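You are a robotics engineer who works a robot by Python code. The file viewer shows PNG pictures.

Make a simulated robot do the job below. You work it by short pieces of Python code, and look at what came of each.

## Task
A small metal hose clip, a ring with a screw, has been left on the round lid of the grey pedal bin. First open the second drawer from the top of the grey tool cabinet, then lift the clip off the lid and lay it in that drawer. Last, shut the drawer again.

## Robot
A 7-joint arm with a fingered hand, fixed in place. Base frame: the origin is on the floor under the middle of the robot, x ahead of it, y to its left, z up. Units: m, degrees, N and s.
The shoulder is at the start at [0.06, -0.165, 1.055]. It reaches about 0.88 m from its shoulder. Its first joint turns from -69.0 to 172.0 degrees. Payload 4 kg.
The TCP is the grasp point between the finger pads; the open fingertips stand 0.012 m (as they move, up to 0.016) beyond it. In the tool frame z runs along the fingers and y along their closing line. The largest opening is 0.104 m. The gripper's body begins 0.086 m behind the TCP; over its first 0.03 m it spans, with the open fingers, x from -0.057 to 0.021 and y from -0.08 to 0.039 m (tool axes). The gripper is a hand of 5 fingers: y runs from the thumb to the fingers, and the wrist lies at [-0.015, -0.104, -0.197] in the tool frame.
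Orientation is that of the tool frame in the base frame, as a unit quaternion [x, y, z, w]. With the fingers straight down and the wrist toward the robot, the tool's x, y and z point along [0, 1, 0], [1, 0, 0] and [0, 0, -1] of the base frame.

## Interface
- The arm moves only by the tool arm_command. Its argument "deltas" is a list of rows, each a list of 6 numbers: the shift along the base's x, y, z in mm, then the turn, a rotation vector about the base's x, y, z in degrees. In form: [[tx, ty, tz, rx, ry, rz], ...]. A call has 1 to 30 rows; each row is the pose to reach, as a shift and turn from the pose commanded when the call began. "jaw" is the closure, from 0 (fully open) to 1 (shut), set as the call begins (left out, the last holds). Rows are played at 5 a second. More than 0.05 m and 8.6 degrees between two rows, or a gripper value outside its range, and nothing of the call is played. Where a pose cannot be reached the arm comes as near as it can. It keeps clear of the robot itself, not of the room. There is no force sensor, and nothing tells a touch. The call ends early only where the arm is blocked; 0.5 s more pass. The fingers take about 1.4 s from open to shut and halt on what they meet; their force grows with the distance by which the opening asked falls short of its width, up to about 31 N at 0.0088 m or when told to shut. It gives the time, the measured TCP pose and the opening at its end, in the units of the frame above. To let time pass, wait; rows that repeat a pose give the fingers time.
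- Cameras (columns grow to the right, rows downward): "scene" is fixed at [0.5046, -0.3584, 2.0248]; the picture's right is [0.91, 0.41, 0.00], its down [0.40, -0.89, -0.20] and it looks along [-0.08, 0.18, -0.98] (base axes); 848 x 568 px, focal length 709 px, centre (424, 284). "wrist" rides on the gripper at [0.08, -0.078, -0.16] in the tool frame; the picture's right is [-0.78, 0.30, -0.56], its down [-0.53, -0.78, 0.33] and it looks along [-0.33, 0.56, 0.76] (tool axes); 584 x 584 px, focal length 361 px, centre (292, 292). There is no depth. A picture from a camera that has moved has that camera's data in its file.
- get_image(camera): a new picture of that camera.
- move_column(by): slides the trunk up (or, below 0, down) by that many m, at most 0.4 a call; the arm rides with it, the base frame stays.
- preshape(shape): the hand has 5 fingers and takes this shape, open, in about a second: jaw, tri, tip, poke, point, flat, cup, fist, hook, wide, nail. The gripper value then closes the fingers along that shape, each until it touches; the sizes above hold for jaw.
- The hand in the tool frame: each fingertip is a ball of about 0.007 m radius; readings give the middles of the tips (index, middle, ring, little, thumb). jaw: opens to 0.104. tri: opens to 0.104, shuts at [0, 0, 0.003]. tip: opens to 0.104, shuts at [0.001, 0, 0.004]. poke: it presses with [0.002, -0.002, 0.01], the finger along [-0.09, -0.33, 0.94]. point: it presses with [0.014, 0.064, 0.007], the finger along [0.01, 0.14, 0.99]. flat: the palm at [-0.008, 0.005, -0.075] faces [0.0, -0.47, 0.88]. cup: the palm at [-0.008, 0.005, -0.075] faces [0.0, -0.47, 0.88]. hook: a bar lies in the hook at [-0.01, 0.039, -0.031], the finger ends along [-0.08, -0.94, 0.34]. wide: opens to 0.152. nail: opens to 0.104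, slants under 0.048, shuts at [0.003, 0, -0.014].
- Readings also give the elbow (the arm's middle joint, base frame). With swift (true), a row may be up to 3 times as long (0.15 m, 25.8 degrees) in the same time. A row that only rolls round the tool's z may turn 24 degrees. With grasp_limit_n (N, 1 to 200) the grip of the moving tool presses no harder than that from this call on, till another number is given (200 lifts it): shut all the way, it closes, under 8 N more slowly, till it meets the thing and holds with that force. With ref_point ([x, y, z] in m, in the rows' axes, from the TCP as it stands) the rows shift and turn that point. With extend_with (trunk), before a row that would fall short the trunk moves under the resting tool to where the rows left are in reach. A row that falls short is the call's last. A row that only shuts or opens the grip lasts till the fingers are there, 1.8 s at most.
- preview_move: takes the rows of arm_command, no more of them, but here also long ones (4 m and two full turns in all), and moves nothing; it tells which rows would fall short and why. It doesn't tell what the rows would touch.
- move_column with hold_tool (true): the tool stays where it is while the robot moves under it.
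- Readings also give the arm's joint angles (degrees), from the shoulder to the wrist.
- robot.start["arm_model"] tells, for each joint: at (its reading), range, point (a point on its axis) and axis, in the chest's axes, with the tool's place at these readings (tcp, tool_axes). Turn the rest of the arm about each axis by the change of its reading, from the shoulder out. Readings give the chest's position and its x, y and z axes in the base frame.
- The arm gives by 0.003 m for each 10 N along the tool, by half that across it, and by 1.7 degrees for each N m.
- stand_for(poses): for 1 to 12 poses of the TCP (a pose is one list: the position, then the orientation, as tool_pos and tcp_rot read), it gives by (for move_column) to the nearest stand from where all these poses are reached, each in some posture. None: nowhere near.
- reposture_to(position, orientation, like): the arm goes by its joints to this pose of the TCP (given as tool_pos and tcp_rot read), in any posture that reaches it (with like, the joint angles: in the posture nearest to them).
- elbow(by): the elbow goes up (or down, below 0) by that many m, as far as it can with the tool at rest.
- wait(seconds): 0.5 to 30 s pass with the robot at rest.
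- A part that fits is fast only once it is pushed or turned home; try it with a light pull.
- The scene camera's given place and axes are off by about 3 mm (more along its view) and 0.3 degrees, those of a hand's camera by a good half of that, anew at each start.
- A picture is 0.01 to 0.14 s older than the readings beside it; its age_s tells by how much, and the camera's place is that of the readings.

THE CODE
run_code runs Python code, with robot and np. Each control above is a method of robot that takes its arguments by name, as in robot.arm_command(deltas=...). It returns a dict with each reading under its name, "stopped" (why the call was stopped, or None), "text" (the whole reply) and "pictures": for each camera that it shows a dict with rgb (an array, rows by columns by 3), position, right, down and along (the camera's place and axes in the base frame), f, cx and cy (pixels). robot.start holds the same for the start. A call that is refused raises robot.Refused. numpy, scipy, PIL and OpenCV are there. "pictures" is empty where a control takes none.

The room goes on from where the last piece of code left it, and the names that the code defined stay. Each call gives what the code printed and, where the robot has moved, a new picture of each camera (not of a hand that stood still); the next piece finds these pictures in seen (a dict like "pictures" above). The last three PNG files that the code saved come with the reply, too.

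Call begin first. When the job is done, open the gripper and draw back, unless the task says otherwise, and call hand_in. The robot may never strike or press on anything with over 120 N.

Request:
begin()

```text
The code runs in /workdir/runs/start0.
time: 0.0
tool_pos: [0.4373, 0.1177, 0.9079]
tcp_rot: [0.707, 0.707, 0.0, -0.001]
gripper_width: 0.1036
shape: jaw
fingertips: [[0.0066, 0.0576, 0.0033], [-0.0114, 0.059, 0.0044], [-0.0277, 0.0583, 0.0007], [-0.0428, 0.0572, -0.0188], [-0.0004, -0.0587, 0.002]]
joint angles: [111.7, 10.1, -99.7, 116.0, -109.1, 85.9, -72.1]
elbow: [0.3743, -0.203, 1.1793]
trunk travel left (down, up): [-0.55, 0.36]
chest position: [0.0023, -0.0013, 1.056]
chest axes: [[1.0, 0.0, -0.0025], [0.0, 1.0, 0.0009], [0.0025, -0.0009, 1.0]]
at 0 s; pictures: scene, wrist
```

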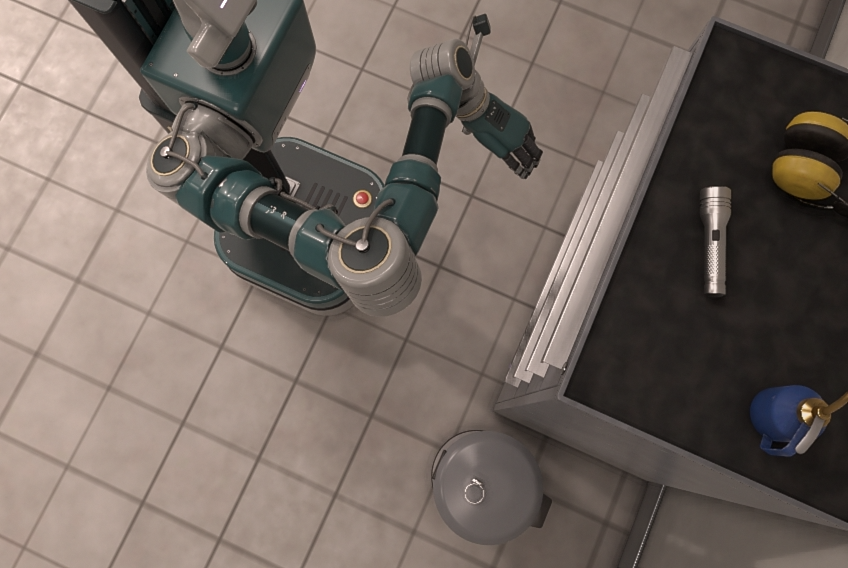

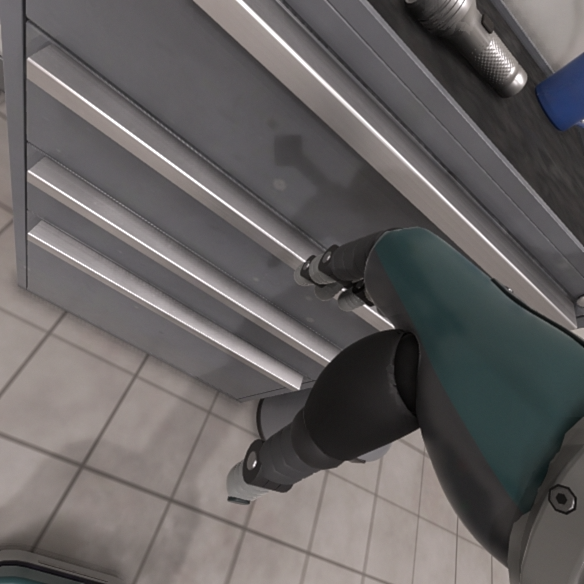

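```python
from PIL import Image
import json
s=robot.start
for k,v in s.items():
    if k!='pictures': print(k, v)
for c,p in s['pictures'].items():
    print(c,{k:v for k,v in p.items() if k!='rgb'})
im=Image.fromarray(s['pictures']['scene']['rgb'])
im.crop((410,400,590,568)).resize((1080,1008),Image.LANCZOS).save('a.png')
im.crop((470,0,750,440)).resize((840,1320),Image.LANCZOS).save('b.png')
Image.fromarray(s['pictures']['wrist']['rgb']).resize((1168,1168),Image.LANCZOS).save('c.png')
```

```text
stopped None
text time: 0.0
tool_pos: [0.4373, 0.1177, 0.9079]
tcp_rot: [0.707, 0.707, 0.0, -0.001]
gripper_width: 0.1036
shape: jaw
fingertips: [[0.0066, 0.0576, 0.0033], [-0.0114, 0.059, 0.0044], [-0.0277, 0.0583, 0.0007], [-0.0428, 0.0572, -0.0188], [-0.0004, -0.0587, 0.002]]
joint angles: [111.7, 10.1, -99.7, 116.0, -109.1, 85.9, -72.1]
elbow: [0.3743, -0.203, 1.1793]
trunk travel left (down, up): [-0.55, 0.36]
chest position: [0.0023, -0.0013, 1.056]
chest axes: [[1.0, 0.0, -0.0025], [0.0, 1.0, 0.0009], [0.0025, -0.0009, 1.0]]
time 0.0
tool_pos [0.4373, 0.1177, 0.9079]
tcp_rot [0.707, 0.707, 0.0, -0.001]
gripper_width 0.1036
shape jaw
fingertips [[0.0066, 0.0576, 0.0033], [-0.0114, 0.059, 0.0044], [-0.0277, 0.0583, 0.0007], [-0.0428, 0.0572, -0.0188], [-0.0004, -0.0587, 0.002]]
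joint angles [111.7, 10.1, -99.7, 116.0, -109.1, 85.9, -72.1]
elbow [0.3743, -0.203, 1.1793]
trunk travel left (down, up) [-0.55, 0.36]
chest position [0.0023, -0.0013, 1.056]
chest axes [[1.0, 0.0, -0.0025], [0.0, 1.0, 0.0009], [0.0025, -0.0009, 1.0]]
arm_model {'at': [111.7, 10.09, -99.67, 116.03, -109.05, 85.87, -72.06], 'range': [[-66.0, 170.0], [-23.0, 147.0], [-147.0, 147.0], [2.0, 144.0], [-164.0, 164.0], [-115.0, 115.0], [-172.0, 172.0]], 'point': [[0.0573, -0.094, 0.0001], [0.0573, -0.164, 0.0002], [0.1505, -0.1819, 0.0376], [0.3725, -0.2041, 0.123], [0.3703, -0.1015, 0.1038], [0.3266, 0.1049, 0.0507], [0.3598, 0.1049, 0.0069]], 'axis': [[0.0, -1.0, 0.0009], [0.3721, -0.0009, -0.9282], [0.9138, -0.1748, 0.3665], [-0.3396, 0.1662, 0.9258], [-0.2009, 0.9487, -0.244], [-0.7577, -0.3084, -0.5751], [0.6048, -0.0009, -0.7964]], 'slides': [False, False, False, False, False, False, False], 'tcp': [0.4318, 0.1197, -0.1462], 'tool_axes': [[0.0002, 1.0, -0.0009], [1.0, -0.0002, 0.0038], [0.0038, -0.0009, -1.0]]}
scene {'position': array([ 0.5046, -0.3584,  2.0248]), 'right': array([0.9113, 0.4117, 0.    ]), 'down': array([ 0.4038, -0.8938, -0.1951]), 'along': array([-0.0803,  0.1778, -0.9808]), 'f': 708.9, 'cx': 424.0, 'cy': 284.0, 'age_s': 0.07}
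wrist {'position': array([0.3593, 0.1972, 1.0687]), 'right': array([ 0.2962, -0.7761,  0.5567]), 'down': array([-0.7776, -0.5344, -0.3313]), 'along': array([ 0.5546, -0.3347, -0.7618]), 'f': 361.2, 'cx': 292.0, 'cy': 292.0, 'age_s': 0.053}
at 0 s; pictures: a.png, b.png, c.png
```

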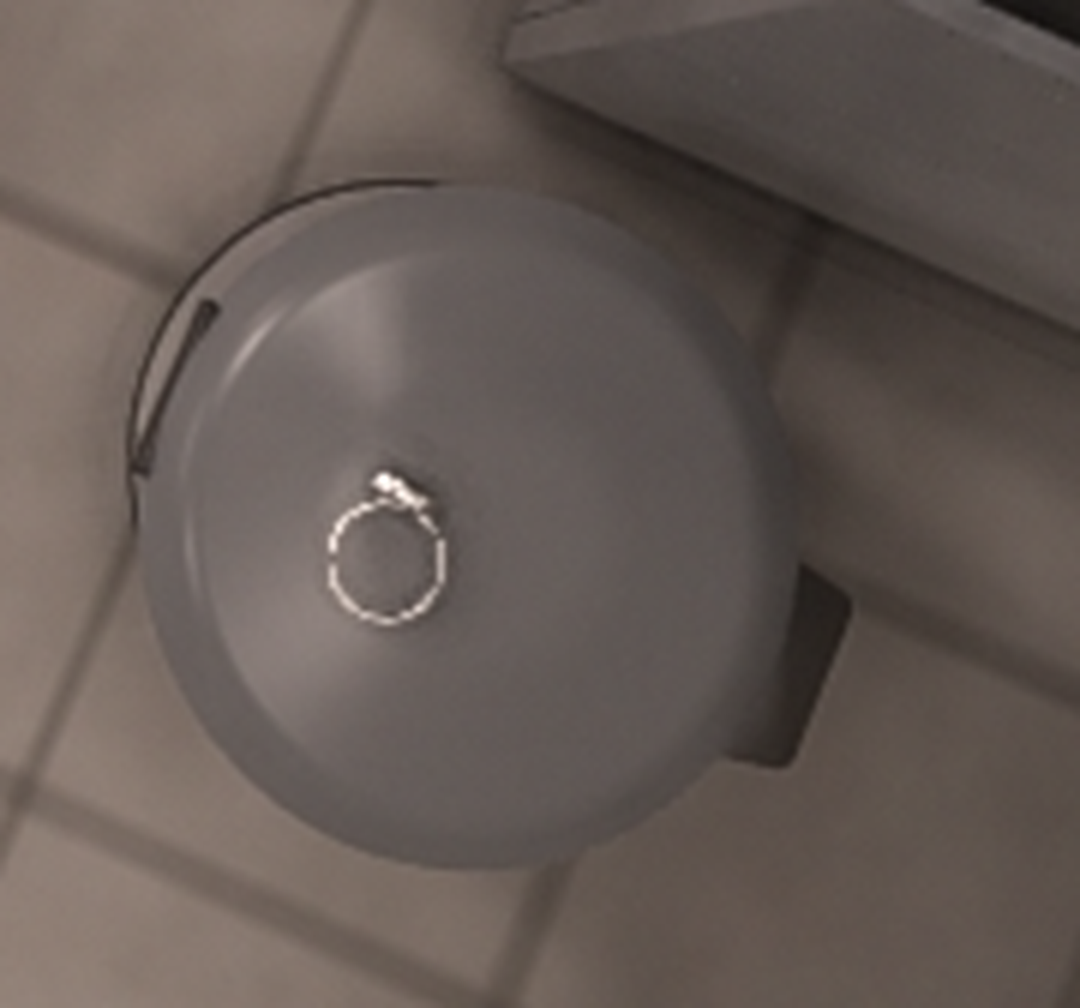

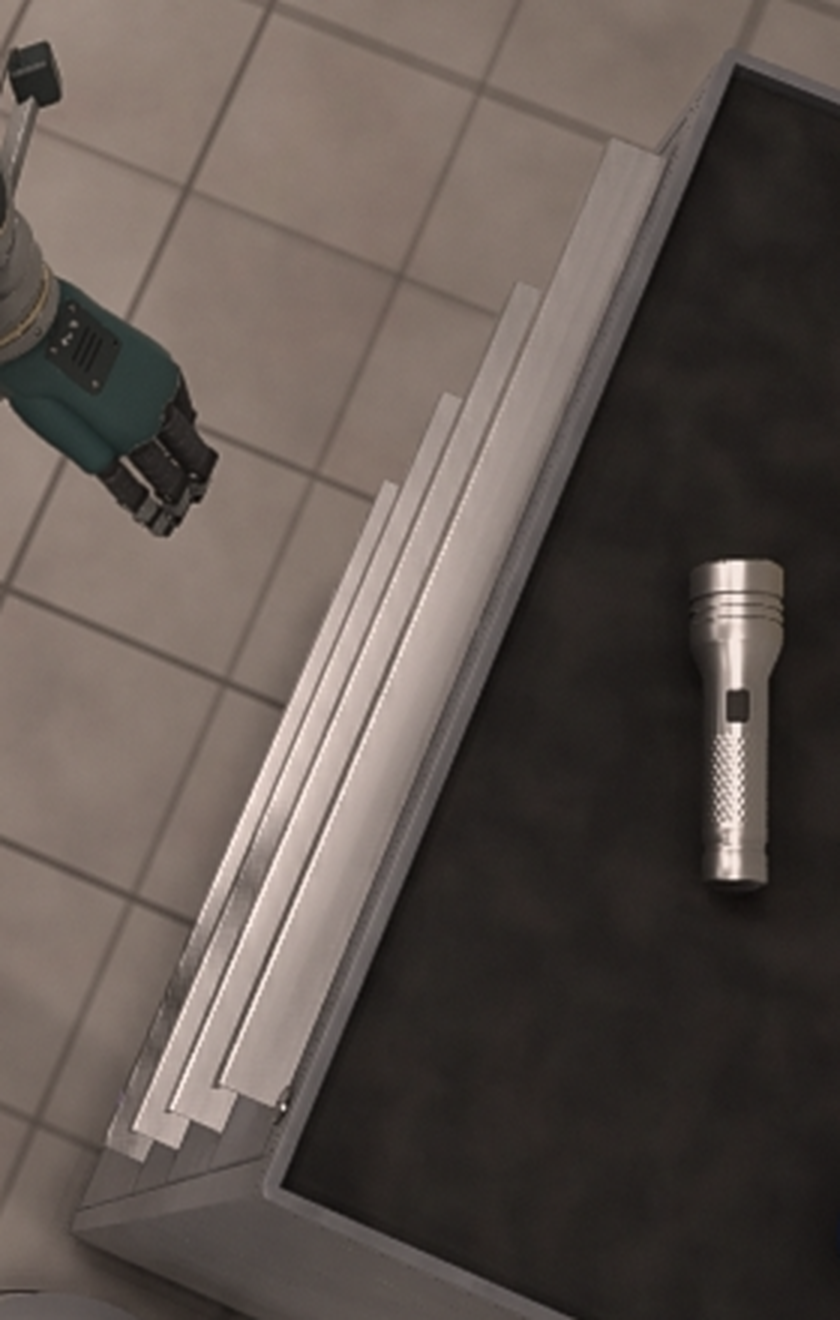

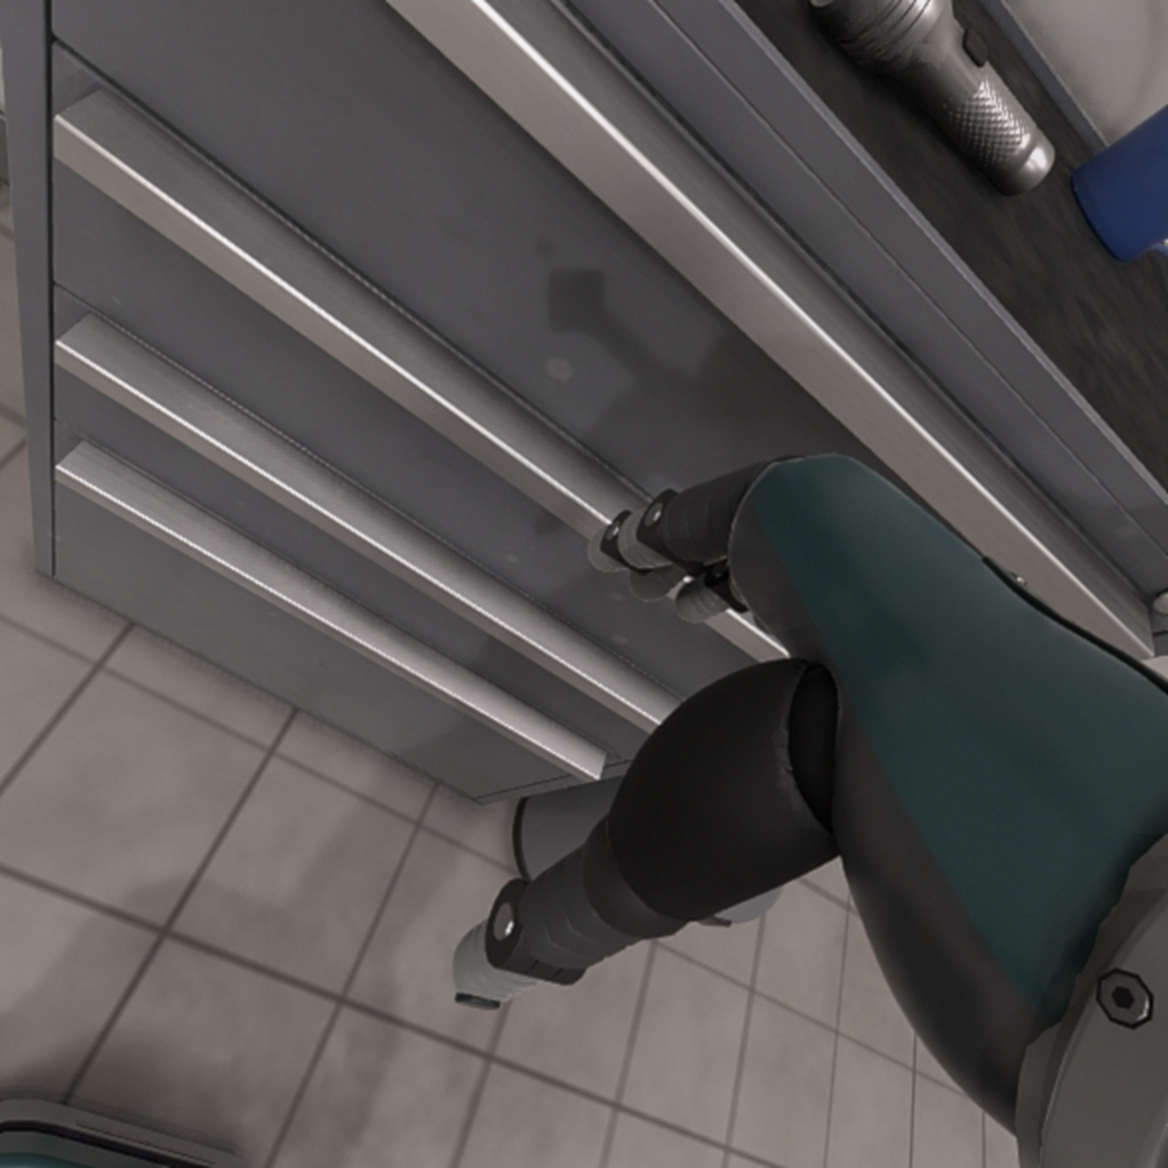

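```python
from scipy.spatial.transform import Rotation as Rot
np.set_printoptions(precision=4,suppress=True)
def ray(p,u,v):
    d=np.array(p['along'])+np.array(p['right'])*(u-p['cx'])/p['f']+np.array(p['down'])*(v-p['cy'])/p['f']
    return np.array(p['position']),d/np.linalg.norm(d)
def tri(*obs):
    A=np.zeros((3,3));b=np.zeros(3);rs=[]
    for p,u,v in obs:
        o,d=ray(p,u,v);M=np.eye(3)-np.outer(d,d);A+=M;b+=M@o;rs.append((o,M))
    x=np.linalg.solve(A,b)
    return x,[round(float(np.linalg.norm(M@(x-o))),4) for o,M in rs]
def onplane(p,u,v,ax,val):
    o,d=ray(p,u,v);return o+d*(val-o[ax])/d[ax]
def proj(p,x):
    r=np.array(x)-np.array(p['position']);z=r@p['along']
    return np.array([p['cx']+p['f']*(r@p['right'])/z,p['cy']+p['f']*(r@p['down'])/z])
S0=s['pictures']['scene'];W0=s['pictures']['wrist']
print('h2',tri((S0,642.3,94),(W0,27.5,59)))
print('h3',tri((S0,617.7,131),(W0,28.5,171.5)))
print('h4',tri((S0,597.7,160.3),(W0,28.5,233.5)))
print('h4 r',tri((S0,505.3,382),(W0,299.5,388.5)))
print('floor corner',onplane(S0,494.5,410,2,0),onplane(W0,240,401,2,0),onplane(W0,19,287,2,0))
print('torch end',tri((S0,715,295),(W0,515,84)))
for z in (0.2,0.3,0.4,0.5): print(z,onplane(S0,474.5,493.5,2,z),onplane(S0,488,488,2,z))
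```

```text
h2 (array([0.6301, 0.3833, 0.7601]), [0.0005, 0.0005])
h3 (array([0.6296, 0.3816, 0.5897]), [0.0012, 0.0012])
h4 (array([0.6285, 0.3804, 0.42  ]), [0.0021, 0.0021])
h4 r (array([ 0.6357, -0.1941,  0.4056]), [0.0028, 0.0028])
floor corner [ 0.6683 -0.239   0.    ] [ 0.6739 -0.2388  0.    ] [0.6691 0.4324 0.    ]
torch end (array([ 0.8245, -0.003 ,  0.9787]), [0.0015, 0.0015])
0.2 [ 0.6873 -0.4586  0.2   ] [ 0.7126 -0.4327  0.2   ]
0.3 [ 0.6773 -0.4531  0.3   ] [ 0.7012 -0.4287  0.3   ]
0.4 [ 0.6672 -0.4476  0.4   ] [ 0.6898 -0.4246  0.4   ]
0.5 [ 0.6572 -0.4421  0.5   ] [ 0.6784 -0.4205  0.5   ]
at 0 s; pictures: none, as the robot has not moved
```

```python
print('lip bottom',onplane(W0,27.5,79,0,0.63),'inner',onplane(W0,50,44,2,0.76), onplane(W0,27.5,59,2,0.76))
print('h1',onplane(S0,673.3,46,2,0.93),onplane(S0,690.7,52,2,0.93),onplane(S0,543,361.5,2,0.93),onplane(S0,562.5,369,2,0.93))
print('h2',onplane(S0,526,370.5,2,0.76),onplane(S0,543.5,377.5,2,0.76))
state={'r':s}
def cur():
    r=state['r'];return np.array(r['tool_pos']),Rot.from_quat(r['tcp_rot'])
cmd={'p':np.array(s['tool_pos']),'R':Rot.from_quat(s['tcp_rot'])}
def show(r):
    state['r']=r
    print({k:r[k] for k in ('time','stopped','tool_pos','tcp_rot','gripper_width','joint angles','elbow','trunk travel left (down, up)') if k in r})
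def axesR(y,z):
    z=np.array(z,float);z/=np.linalg.norm(z);y=np.array(y,float);y-=z*(y@z);y/=np.linalg.norm(y)
    return Rot.from_matrix(np.c_[np.cross(y,z),y,z])
def rows_to(p,R,step=0.03,astep=6,p0=None,R0=None):
    if p0 is None: p0,R0=cur()
    if R is None: R=R0
    dp=np.array(p)-p0;rv=(R*R0.inv()).as_rotvec(degrees=True)
    n=int(max(1,np.ceil(np.linalg.norm(dp)/step),np.ceil(np.linalg.norm(rv)/astep)))
    return [list(map(float,np.r_[dp*1000,rv]*(i+1)/n)) for i in range(n)]
def prev(p,R,**k):
    r=robot.preview_move(deltas=rows_to(p,R,**k));print(r['text'])
def go(p,R=None,step=0.03,astep=6,**k):
    rows=rows_to(p,R,step,astep);assert len(rows)<=30,len(rows)
    r=robot.arm_command(deltas=rows,**k);show(r);return r
def rel(d,step=0.02,**k):
    n=int(max(1,np.ceil(np.linalg.norm(d)/step)))
    r=robot.arm_command(deltas=[[float(x*1000*(i+1)/n) for x in d]+[0,0,0] for i in range(n)],**k);show(r);return r
def pic(c):
    r=robot.get_image(camera=c);return r['pictures'][c]
def crop(p,box,sc,name):
    im=Image.fromarray(p['rgb']).crop(box);im.resize((int(im.width*sc),int(im.height*sc)),Image.LANCZOS).save(name)
Rup=axesR([0,0,1],[1,0,0])
prev([0.53,0.1,0.85],Rup)
Rhook=axesR([0,0,-1],[1,0,0])
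print(robot.stand_for(poses=[[0.66,0.1,0.76]+list(Rhook.as_quat()),[0.4,0.1,0.76]+list(Rhook.as_quat())])['text'])
```

```text
lip bottom [0.63   0.3838 0.7375] inner [0.6621 0.3851 0.76  ] [0.6304 0.384  0.76  ]
h1 [0.6297 0.3864 0.93  ] [0.6603 0.3881 0.93  ] [ 0.6322 -0.1954  0.93  ] [ 0.6639 -0.1937  0.93  ]
h2 [ 0.6306 -0.1973  0.76  ] [ 0.6637 -0.1959  0.76  ]
would fall short: row 12, 13, 14, 15, 16 (row 12: joint 2, 3, 6 at its end (1 is at the shoulder); short by 0.005 m and 5.0 degrees; another posture of the arm reaches the last pose; with extend_with the robot looks for a place from which the rows are in reach)
fingertips at the last pose, as now bent (base frame): [[0.531, 0.107, 0.907], [0.532, 0.09, 0.908], [0.528, 0.073, 0.908], [0.509, 0.058, 0.906], [0.53, 0.101, 0.79]]
by: 0.0
at 0 s; pictures: scene, wrist
```

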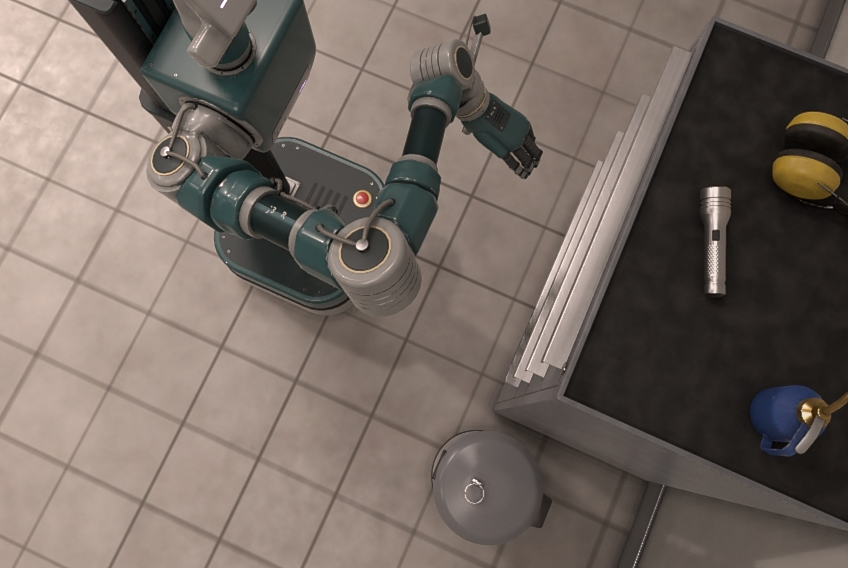

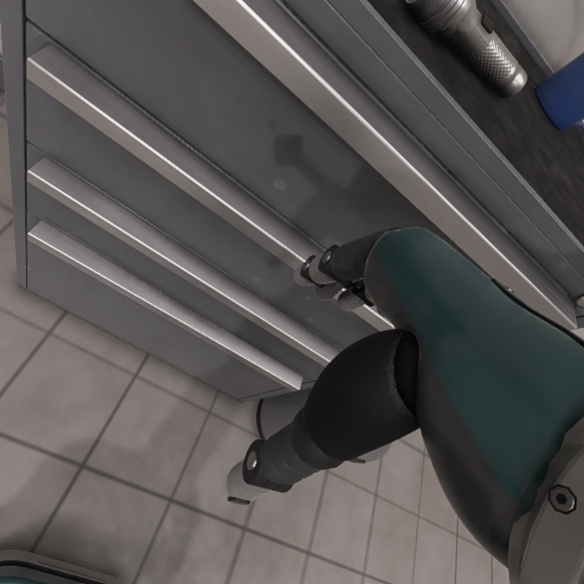

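```python
from scipy.optimize import least_squares
am=s['arm_model'];Q0=np.array(am['at']);PT=np.array(am['point']);AX=np.array(am['axis']);AX/=np.linalg.norm(AX,axis=1)[:,None];RG=np.array(am['range'])
M0=Rot.from_matrix(np.array(am['tool_axes']).T).as_matrix()
def chest():
    r=state['r'];return np.array(r['chest position']),np.array(r['chest axes']).T
def fk(q,dz=0,full=False):
    R=np.eye(3);t=np.zeros(3);pts=[]
    for i in range(7):
        pts.append(R@PT[i]+t)
        Ri=Rot.from_rotvec(AX[i]*np.radians(q[i]-Q0[i])).as_matrix()
        t=t+R@(PT[i]-Ri@PT[i]);R=R@Ri
    c,C=chest();c=c+[0,0,dz]
    p=c+C@(R@np.array(am['tcp'])+t);Rt=Rot.from_matrix(C@R@M0)
    if full: return p,Rt,[c+C@x for x in pts]
    return p,Rt
def ik(p,R,q0,dz=0,w=0.0005,qref=None):
    qref=np.array(q0 if qref is None else qref,float)
    def f(q):
        pp,RR=fk(q,dz);return np.r_[(pp-p)*10,(RR*R.inv()).as_rotvec()*2,w*np.radians(q-qref)]
    r=least_squares(f,np.clip(q0,RG[:,0]+1.1,RG[:,1]-1.1),bounds=(RG[:,0]+1,RG[:,1]-1),max_nfev=100)
    return r.x,np.linalg.norm(r.fun[:6])
def iks(p,R,dz=0,n=14,seed=0):
    rng=np.random.default_rng(seed);out=[]
    for i in range(n):
        q0=rng.uniform(RG[:,0]*0.8,RG[:,1]*0.8)
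        q,e=ik(np.array(p),R,q0,dz)
        if e<0.01:
            pts=fk(q,dz,True)[2];m=np.min(np.minimum(q-RG[:,0],RG[:,1]-q));out.append((m,q,pts[3],pts[5]))
    out.sort(key=lambda x:-x[0])
    for m,q,e,w in out: print(round(m),np.round(q),'elbow',np.round(e,2),'wrist',np.round(w,2))
    return out
print(fk(Q0,full=True))
print('look');o=iks([0.53,0.0,0.9],Rup)
print('hook');o=iks([0.66,0.0,0.76],Rhook)
print('hook out');o=iks([0.40,0.0,0.76],Rhook)
```

```text
(array([0.4337, 0.1185, 0.9088]), Rotation.from_matrix(array([[ 0.0002,  1.    ,  0.0013],
                            [ 1.    , -0.0002, -0.    ],
                            [-0.    ,  0.0013, -1.    ]])), [array([ 0.0596, -0.0953,  1.0559]), array([ 0.0596, -0.1653,  1.0559]), array([ 0.1529, -0.1832,  1.0931]), array([ 0.3751, -0.2055,  1.1779]), array([ 0.3729, -0.1029,  1.1588]), array([0.329 , 0.1036, 1.106 ]), array([0.3621, 0.1036, 1.0621])])
look
33 [ 22.  26. -61. 111. -96. -65.  99.] elbow [ 0.18 -0.3   0.77] wrist [ 0.33 -0.01  0.8 ]
23 [  -3.    0.  -28.  111. -135.  -31.  121.] elbow [ 0.06 -0.16  0.72] wrist [ 0.33 -0.01  0.8 ]
16 [  59.   30. -104.  111.  106.   99.  -77.] elbow [ 0.32 -0.32  0.89] wrist [ 0.33 -0.02  0.8 ]
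15 [  60.   30. -106.  111.  -73. -100.  103.] elbow [ 0.32 -0.32  0.9 ] wrist [ 0.33 -0.01  0.8 ]
5 [-10. -18. -14. 111.  -8.  24. -15.] elbow [ 0.02 -0.06  0.74] wrist [ 0.33 -0.01  0.8 ]
4 [-11. -19. -13. 111. -12.  24. -12.] elbow [ 0.02 -0.05  0.74] wrist [ 0.33 -0.01  0.8 ]
1 [-11. -22. -11. 111. -20.  25.  -5.] elbow [ 0.02 -0.03  0.74] wrist [ 0.33 -0.01  0.8 ]
hook
42 [  52.   21.  -74.   94.    5.  -73. -107.] elbow [ 0.32 -0.27  0.86] wrist [0.46 0.02 0.86]
42 [  50.   21.  -71.   94.    4.  -73. -109.] elbow [ 0.31 -0.27  0.85] wrist [0.46 0.02 0.86]
42 [  46.   19.  -65.   94.    1.  -73. -114.] elbow [ 0.3  -0.26  0.83] wrist [0.46 0.02 0.86]
33 [  33.   10.  -46.   94.   -8.  -72. -131.] elbow [ 0.25 -0.21  0.78] wrist [0.46 0.02 0.86]
30 [  85.   18. -117.   94.   23.  -65.  -73.] elbow [ 0.39 -0.26  1.02] wrist [0.46 0.01 0.86]
12 [  19.  -11.  -20.   94.  -22.  -65. -159.] elbow [ 0.18 -0.09  0.75] wrist [0.46 0.02 0.86]
7 [  85.   19. -117.   94. -157.   65.  107.] elbow [ 0.39 -0.26  1.02] wrist [0.46 0.01 0.86]
3 [ 16. -20. -12.  94. 154.  61.  11.] elbow [ 0.17 -0.05  0.76] wrist [0.46 0.01 0.86]
1 [  74.   22. -102.   94. -163.   69.   95.] elbow [ 0.37 -0.28  0.96] wrist [0.46 0.01 0.86]
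1 [  74.   22. -102.   94. -163.   69.   95.] elbow [ 0.37 -0.28  0.96] wrist [0.46 0.01 0.86]
hook out
11 [  26.   25.  -80.  133.  -23. -103. -105.] elbow [ 0.2  -0.29  0.77] wrist [0.2  0.02 0.86]
11 [  19.   24.  -74.  133.  -27. -100. -111.] elbow [ 0.17 -0.28  0.76] wrist [0.2  0.02 0.86]
11 [  -4.   13.  -54.  133.  -38.  -86. -133.] elbow [ 0.05 -0.22  0.72] wrist [0.2  0.02 0.86]
11 [ -19.   -0.  -42.  133.  -42.  -73. -149.] elbow [-0.04 -0.15  0.73] wrist [0.2  0.02 0.86]
11 [-15.   4. -45. 133. 139.  77.  36.] elbow [-0.01 -0.17  0.72] wrist [0.2  0.01 0.86]
2 [ 104.  -14. -145.  133.   35.  -91.  -13.] elbow [ 0.38 -0.07  1.12] wrist [0.2  0.01 0.86]
1 [  82.    9. -130.  133. -163.  106.  136.] elbow [ 0.39 -0.21  1.  ] wrist [0.2  0.01 0.86]
1 [-35. -22. -32. 133. 138.  53.   7.] elbow [-0.11 -0.03  0.79] wrist [0.2  0.01 0.86]
1 [  82.   10. -129.  133. -163.  106.  136.] elbow [ 0.39 -0.21  1.  ] wrist [0.2  0.01 0.86]
1 [  82.   10. -129.  133. -163.  106.  136.] elbow [ 0.39 -0.21  1.  ] wrist [0.2  0.01 0.86]
at 0 s; pictures: none, as the robot has not moved
```

```python
Rz=lambda a:Rot.from_euler('z',a,degrees=True)
Ry=lambda a:Rot.from_euler('y',a,degrees=True)
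Rx=lambda a:Rot.from_euler('x',a,degrees=True)
Rv=Rz(45)*Rhook
o=iks([0.525,-0.2,0.74],Rv)
print();o=iks([0.45,-0.1,0.90],Rv)
def jpath(qa,qb,n=10):
    for t in np.linspace(0,1,n+1):
        p,R,pts=fk(np.array(qa)*(1-t)+np.array(qb)*t,0,True);print(round(t,1),np.round(p,3),'cam',np.round(p+R.apply([0.08,-0.078,-0.16]),2),'el',np.round(pts[3],2),'wr',np.round(pts[5],2))
jpath(Q0,o[0][1])
```

```text
34 [  68.   75. -104.  110.  -78.    8.  -34.] elbow [ 0.15 -0.49  1.01] wrist [ 0.37 -0.33  0.84]
34 [ 55.  76. -89. 110. -83.  11. -31.] elbow [ 0.14 -0.49  1.  ] wrist [ 0.37 -0.33  0.84]
34 [ 52.  76. -85. 110. -84.  12. -30.] elbow [ 0.14 -0.49  0.99] wrist [ 0.37 -0.33  0.84]
34 [ 36.  75. -66. 110. -88.  16. -29.] elbow [ 0.13 -0.49  0.97] wrist [ 0.37 -0.33  0.84]
34 [ 20.  72. -47. 110. -92.  22. -29.] elbow [ 0.11 -0.48  0.95] wrist [ 0.37 -0.33  0.84]
34 [  -1.   57.  -15.  110. -101.   40.  -33.] elbow [ 0.08 -0.45  0.86] wrist [ 0.37 -0.33  0.84]
34 [  -3.   47.   -6.  110. -105.   50.  -36.] elbow [ 0.07 -0.41  0.82] wrist [ 0.37 -0.33  0.84]
34 [  -3.   35.    4.  110. -111.   63.  -41.] elbow [ 0.06 -0.36  0.78] wrist [ 0.37 -0.33  0.84]
34 [ -2.  24.  11. 110.  64. -73. 134.] elbow [ 0.07 -0.31  0.75] wrist [ 0.37 -0.33  0.84]
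22 [ 10.  68. -34. 110.  85. -27. 150.] elbow [ 0.1  -0.48  0.92] wrist [ 0.37 -0.33  0.84]
17 [  90.   72. -130.  110.  -10.    2.  -97.] elbow [ 0.18 -0.48  1.04] wrist [ 0.37 -0.33  0.84]
3 [  26.  -20.   54.  110. -158.  112.  -85.] elbow [ 0.21 -0.06  0.77] wrist [ 0.37 -0.33  0.84]

2 [  81.   81.  -93.  142. -124.   34.   30.] elbow [ 0.13 -0.5   1.04] wrist [ 0.3  -0.23  1.  ]
2 [  71.   81.  -83.  142. -123.   35.   28.] elbow [ 0.13 -0.5   1.03] wrist [ 0.3  -0.23  1.  ]
2 [  68.   81.  -80.  142. -123.   36.   28.] elbow [ 0.13 -0.5   1.03] wrist [ 0.3  -0.23  1.  ]
2 [  41.   79.  -51.  142. -121.   40.   23.] elbow [ 0.12 -0.5   1.  ] wrist [ 0.3  -0.23  1.  ]
2 [  39.   78.  -48.  142. -121.   41.   23.] elbow [ 0.12 -0.5   1.  ] wrist [ 0.3  -0.23  1.  ]
2 [  20.   72.  -27.  142. -119.   48.   17.] elbow [ 0.12 -0.49  0.96] wrist [ 0.3  -0.23  1.  ]
2 [ -38.  113.   19.  142. -150.   19.   65.] elbow [ 0.16 -0.48  1.15] wrist [ 0.3  -0.23  1.  ]
2 [  10.   62.  -13.  142. -118.   58.   10.] elbow [ 0.11 -0.46  0.9 ] wrist [ 0.3  -0.23  1.  ]
2 [   9.   60.  -11.  142. -118.   60.    9.] elbow [ 0.11 -0.46  0.89] wrist [ 0.3  -0.23  1.  ]
2 [   9.   15.    9.  142.   54. -101.  164.] elbow [ 0.13 -0.26  0.74] wrist [ 0.3  -0.23  1.  ]
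1 [  10.   60.  -12.  142.   62.  -60. -171.] elbow [ 0.11 -0.46  0.89] wrist [ 0.3  -0.23  1.  ]
1 [  12.   -1.   16.  142. -134.  114.  -27.] elbow [ 0.15 -0.17  0.73] wrist [ 0.3  -0.23  1.  ]
1 [-31. 146.  -2. 142. 129.  28. 160.] elbow [ 0.22 -0.36  1.29] wrist [ 0.3  -0.23  1.  ]
0.0 [0.434 0.119 0.909] cam [0.36 0.2  1.07] el [ 0.38 -0.21  1.18] wr [0.33 0.1  1.11]
0.1 [0.442 0.109 0.904] cam [0.39 0.16 1.08] el [ 0.37 -0.25  1.16] wr [0.35 0.07 1.1 ]
0.2 [0.45  0.097 0.901] cam [0.41 0.12 1.09] el [ 0.37 -0.29  1.14] wr [0.36 0.03 1.09]
0.3 [0.458 0.082 0.899] cam [0.44 0.07 1.09] el [ 0.35 -0.33  1.12] wr [ 0.37 -0.01  1.08]
0.4 [0.464 0.063 0.898] cam [0.45 0.02 1.09] el [ 0.33 -0.36  1.1 ] wr [ 0.37 -0.04  1.07]
0.5 [0.468 0.041 0.899] cam [ 0.46 -0.04  1.08] el [ 0.31 -0.39  1.08] wr [ 0.37 -0.08  1.06]
0.6 [0.471 0.015 0.899] cam [ 0.46 -0.09  1.06] el [ 0.28 -0.42  1.07] wr [ 0.36 -0.11  1.05]
0.7 [ 0.47  -0.012  0.899] cam [ 0.46 -0.14  1.04] el [ 0.25 -0.45  1.05] wr [ 0.35 -0.15  1.03]
0.8 [ 0.467 -0.041  0.899] cam [ 0.44 -0.19  1.02] el [ 0.21 -0.47  1.05] wr [ 0.34 -0.18  1.02]
0.9 [ 0.46  -0.071  0.9  ] cam [ 0.42 -0.23  1.  ] el [ 0.17 -0.49  1.04] wr [ 0.32 -0.2   1.01]
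1.0 [ 0.45 -0.1   0.9 ] cam [ 0.39 -0.27  0.98] el [ 0.13 -0.5   1.04] wr [ 0.3  -0.23  1.  ]
at 0 s; pictures: none, as the robot has not moved
```

```python
qv=[68,75,-104,110,-78,8,-34]
q,e=ik(np.array([0.50,-0.22,0.76]),Rv,[40,70,-66,110,-88,20,-29]);print(q,e)
jpath(Q0,q)
r=robot.reposture_to(position=[0.50,-0.22,0.76],orientation=list(map(float,Rv.as_quat())),like=list(map(float,q)));show(r)
```

```text
[ 34.7543  81.7623 -66.2051 114.0304 -78.049   14.6829 -37.4713] 2.744101132288713e-07
0.0 [0.434 0.119 0.909] cam [0.36 0.2  1.07] el [ 0.38 -0.21  1.18] wr [0.33 0.1  1.11]
0.1 [0.427 0.121 0.888] cam [0.39 0.17 1.07] el [ 0.38 -0.25  1.13] wr [0.36 0.07 1.1 ]
0.2 [0.426 0.119 0.873] cam [0.43 0.13 1.07] el [ 0.38 -0.29  1.09] wr [0.39 0.03 1.08]
0.3 [0.431 0.111 0.862] cam [0.47 0.08 1.05] el [ 0.36 -0.33  1.05] wr [ 0.41 -0.01  1.05]
0.4 [0.442 0.093 0.852] cam [0.5  0.02 1.02] el [ 0.33 -0.36  1.01] wr [ 0.43 -0.06  1.02]
0.5 [0.458 0.065 0.84 ] cam [ 0.52 -0.04  0.99] el [ 0.3  -0.4   0.99] wr [ 0.44 -0.11  0.98]
0.6 [0.475 0.026 0.826] cam [ 0.53 -0.11  0.95] el [ 0.26 -0.43  0.97] wr [ 0.43 -0.16  0.95]
0.7 [ 0.49  -0.024  0.808] cam [ 0.53 -0.18  0.91] el [ 0.22 -0.45  0.96] wr [ 0.42 -0.21  0.92]
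0.8 [ 0.5   -0.083  0.789] cam [ 0.51 -0.26  0.88] el [ 0.18 -0.47  0.97] wr [ 0.4  -0.26  0.89]
0.9 [ 0.503 -0.15   0.772] cam [ 0.48 -0.33  0.85] el [ 0.14 -0.49  0.98] wr [ 0.38 -0.3   0.87]
1.0 [ 0.5  -0.22  0.76] cam [ 0.44 -0.39  0.84] el [ 0.1  -0.5   1.01] wr [ 0.35 -0.35  0.86]
{'time': 3.9, 'stopped': None, 'tool_pos': [0.4995, -0.2198, 0.7591], 'tcp_rot': [-0.653, 0.27, -0.27, 0.654], 'gripper_width': 0.1036, 'joint angles': [40.1, 82.2, -72.1, 114.8, -79.4, 13.6, -35.6], 'elbow': [0.1062, -0.499, 1.0097], 'trunk travel left (down, up)': [-0.55, 0.36]}
at 4 s; pictures: scene, wrist
```

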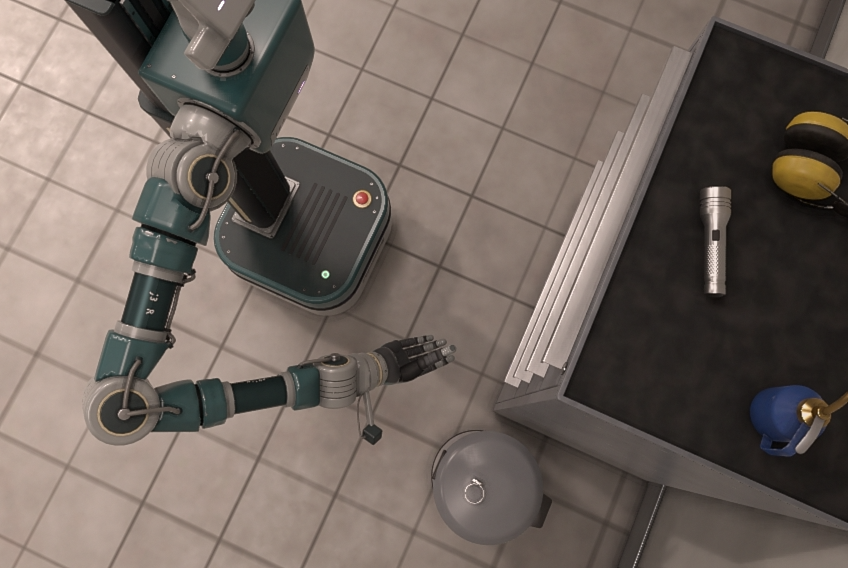

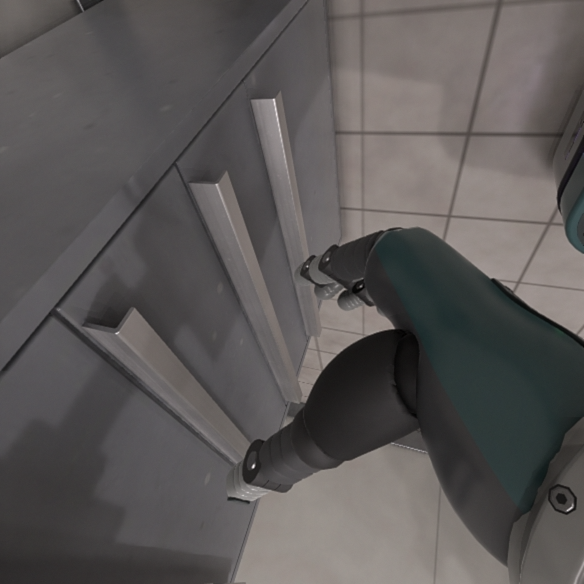

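```python
W1=seen['wrist'];S1=seen['scene']
crop(W1,(40,280,180,400),8,'a.png')
crop(W1,(160,80,300,220),7,'b.png')
print({k:v for k,v in W1.items() if k!='rgb'})
```

```text
{'position': array([ 0.4419, -0.3895,  0.8386]), 'right': array([-0.9426,  0.1554, -0.2954]), 'down': array([-0.1428,  0.6121,  0.7778]), 'along': array([ 0.3017,  0.7753, -0.5548]), 'f': 361.2, 'cx': 292.0, 'cy': 292.0, 'age_s': 0.049}
at 4 s; pictures: a.png, b.png
```

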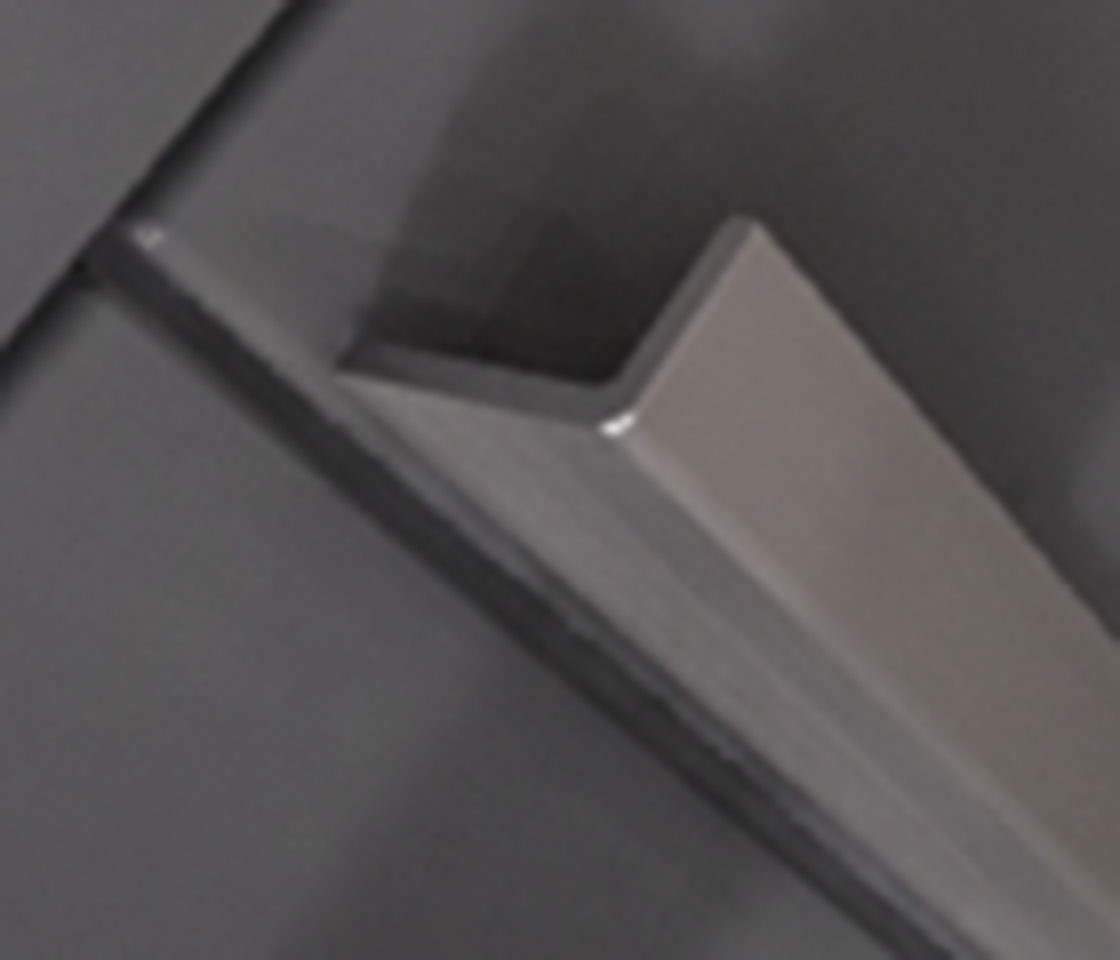

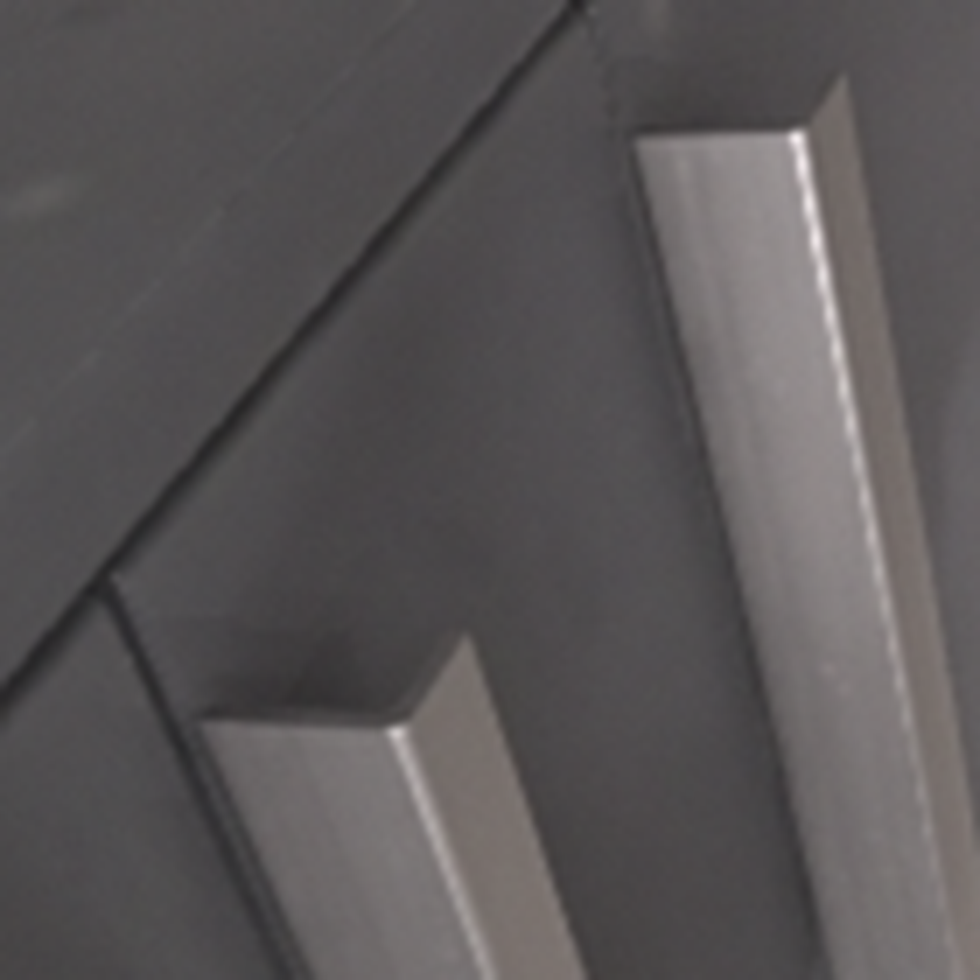

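```python
c=lambda u,v:(40+u/8,280+v/8)
X,e=tri((W1,*c(622,432)),(S0,526,370.5));print('outer corner',X,e)
for n,(u,v) in dict(root_top=(338,375),root_bot=(365,338),inner=(605,383),outer=(622,432),lip_out=(760,218),lip_in=(728,212)).items():
    print(n,onplane(W1,*c(u,v),1,X[1]))
print('drawer top corner',onplane(W1,*c(135,232),0,0.662))
print('h3',tri((W1,160+400/7,80+730/7),(S0,514.3,376.5)))
r=robot.preshape(shape='hook');show(r);print(r['fingertips'])
```

```text
outer corner [ 0.6298 -0.1958  0.7573] [0.0016, 0.0016]
root_top [ 0.6593 -0.1958  0.7584]
root_bot [ 0.6593 -0.1958  0.7544]
inner [ 0.6324 -0.1958  0.7537]
outer [ 0.6276 -0.1958  0.7578]
lip_out [ 0.6281 -0.1958  0.7347]
lip_in [ 0.6317 -0.1958  0.7347]
drawer top corner [ 0.662  -0.2192  0.7597]
h3 (array([ 0.6304, -0.1952,  0.5862]), [0.001, 0.001])
{'time': 5.5, 'stopped': None, 'tool_pos': [0.4995, -0.2196, 0.7591], 'tcp_rot': [-0.653, 0.271, -0.271, 0.653], 'gripper_width': 0.04, 'joint angles': [40.1, 82.2, -72.1, 114.8, -79.3, 13.7, -35.7], 'elbow': [0.1062, -0.499, 1.0097], 'trunk travel left (down, up)': [-0.55, 0.36]}
[[0.0081, 0.034, -0.0162], [-0.01, 0.0381, -0.0099], [-0.0289, 0.0328, -0.0127], [-0.0481, 0.0243, -0.0279], [0.0489, 0.0489, -0.0421]]
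at 6 s; pictures: scene, wrist
```

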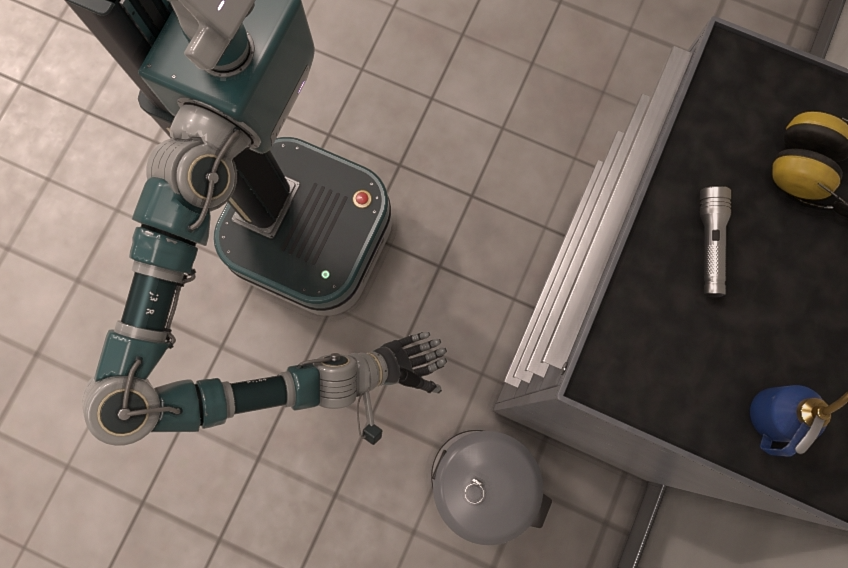

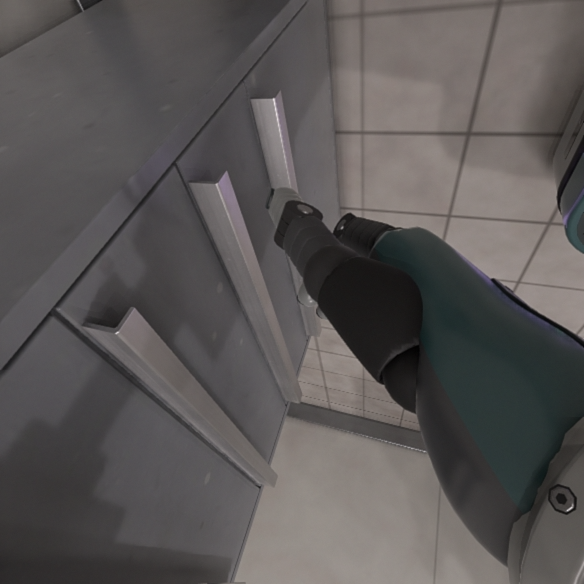

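```python
for j in (0.15,0.3,0.5,0.0):
    r=robot.arm_command(deltas=[[0]*6]*2,jaw=j);state['r']=r;print(j,r['gripper_width'],r['fingertips'])
    if j in (0.15,0.3): crop(pic('scene'),(360,310,480,410),8,f'j{j}.png')
```

```text
0.15 0.0343 [[0.0085, 0.0248, -0.0194], [-0.0095, 0.0271, -0.0143], [-0.0277, 0.0227, -0.0204], [-0.0451, 0.0154, -0.0343], [0.0491, 0.0476, -0.0413]]
0.3 0.0277 [[0.008, 0.0175, -0.0261], [-0.0104, 0.0202, -0.0204], [-0.0279, 0.0148, -0.0257], [-0.0445, 0.0091, -0.0383], [0.0485, 0.0484, -0.0413]]
0.5 0.0203 [[0.007, 0.0113, -0.0334], [-0.0103, 0.0133, -0.0282], [-0.0267, 0.0093, -0.0331], [-0.0462, 0.0044, -0.0445], [0.0479, 0.0486, -0.0429]]
0.0 0.0398 [[0.0079, 0.0332, -0.0163], [-0.0099, 0.0371, -0.0102], [-0.0281, 0.0312, -0.0163], [-0.0464, 0.0204, -0.0296], [0.0494, 0.0491, -0.0413]]
at 9 s; pictures: scene, wrist, j0.15.png, j0.3.png
```

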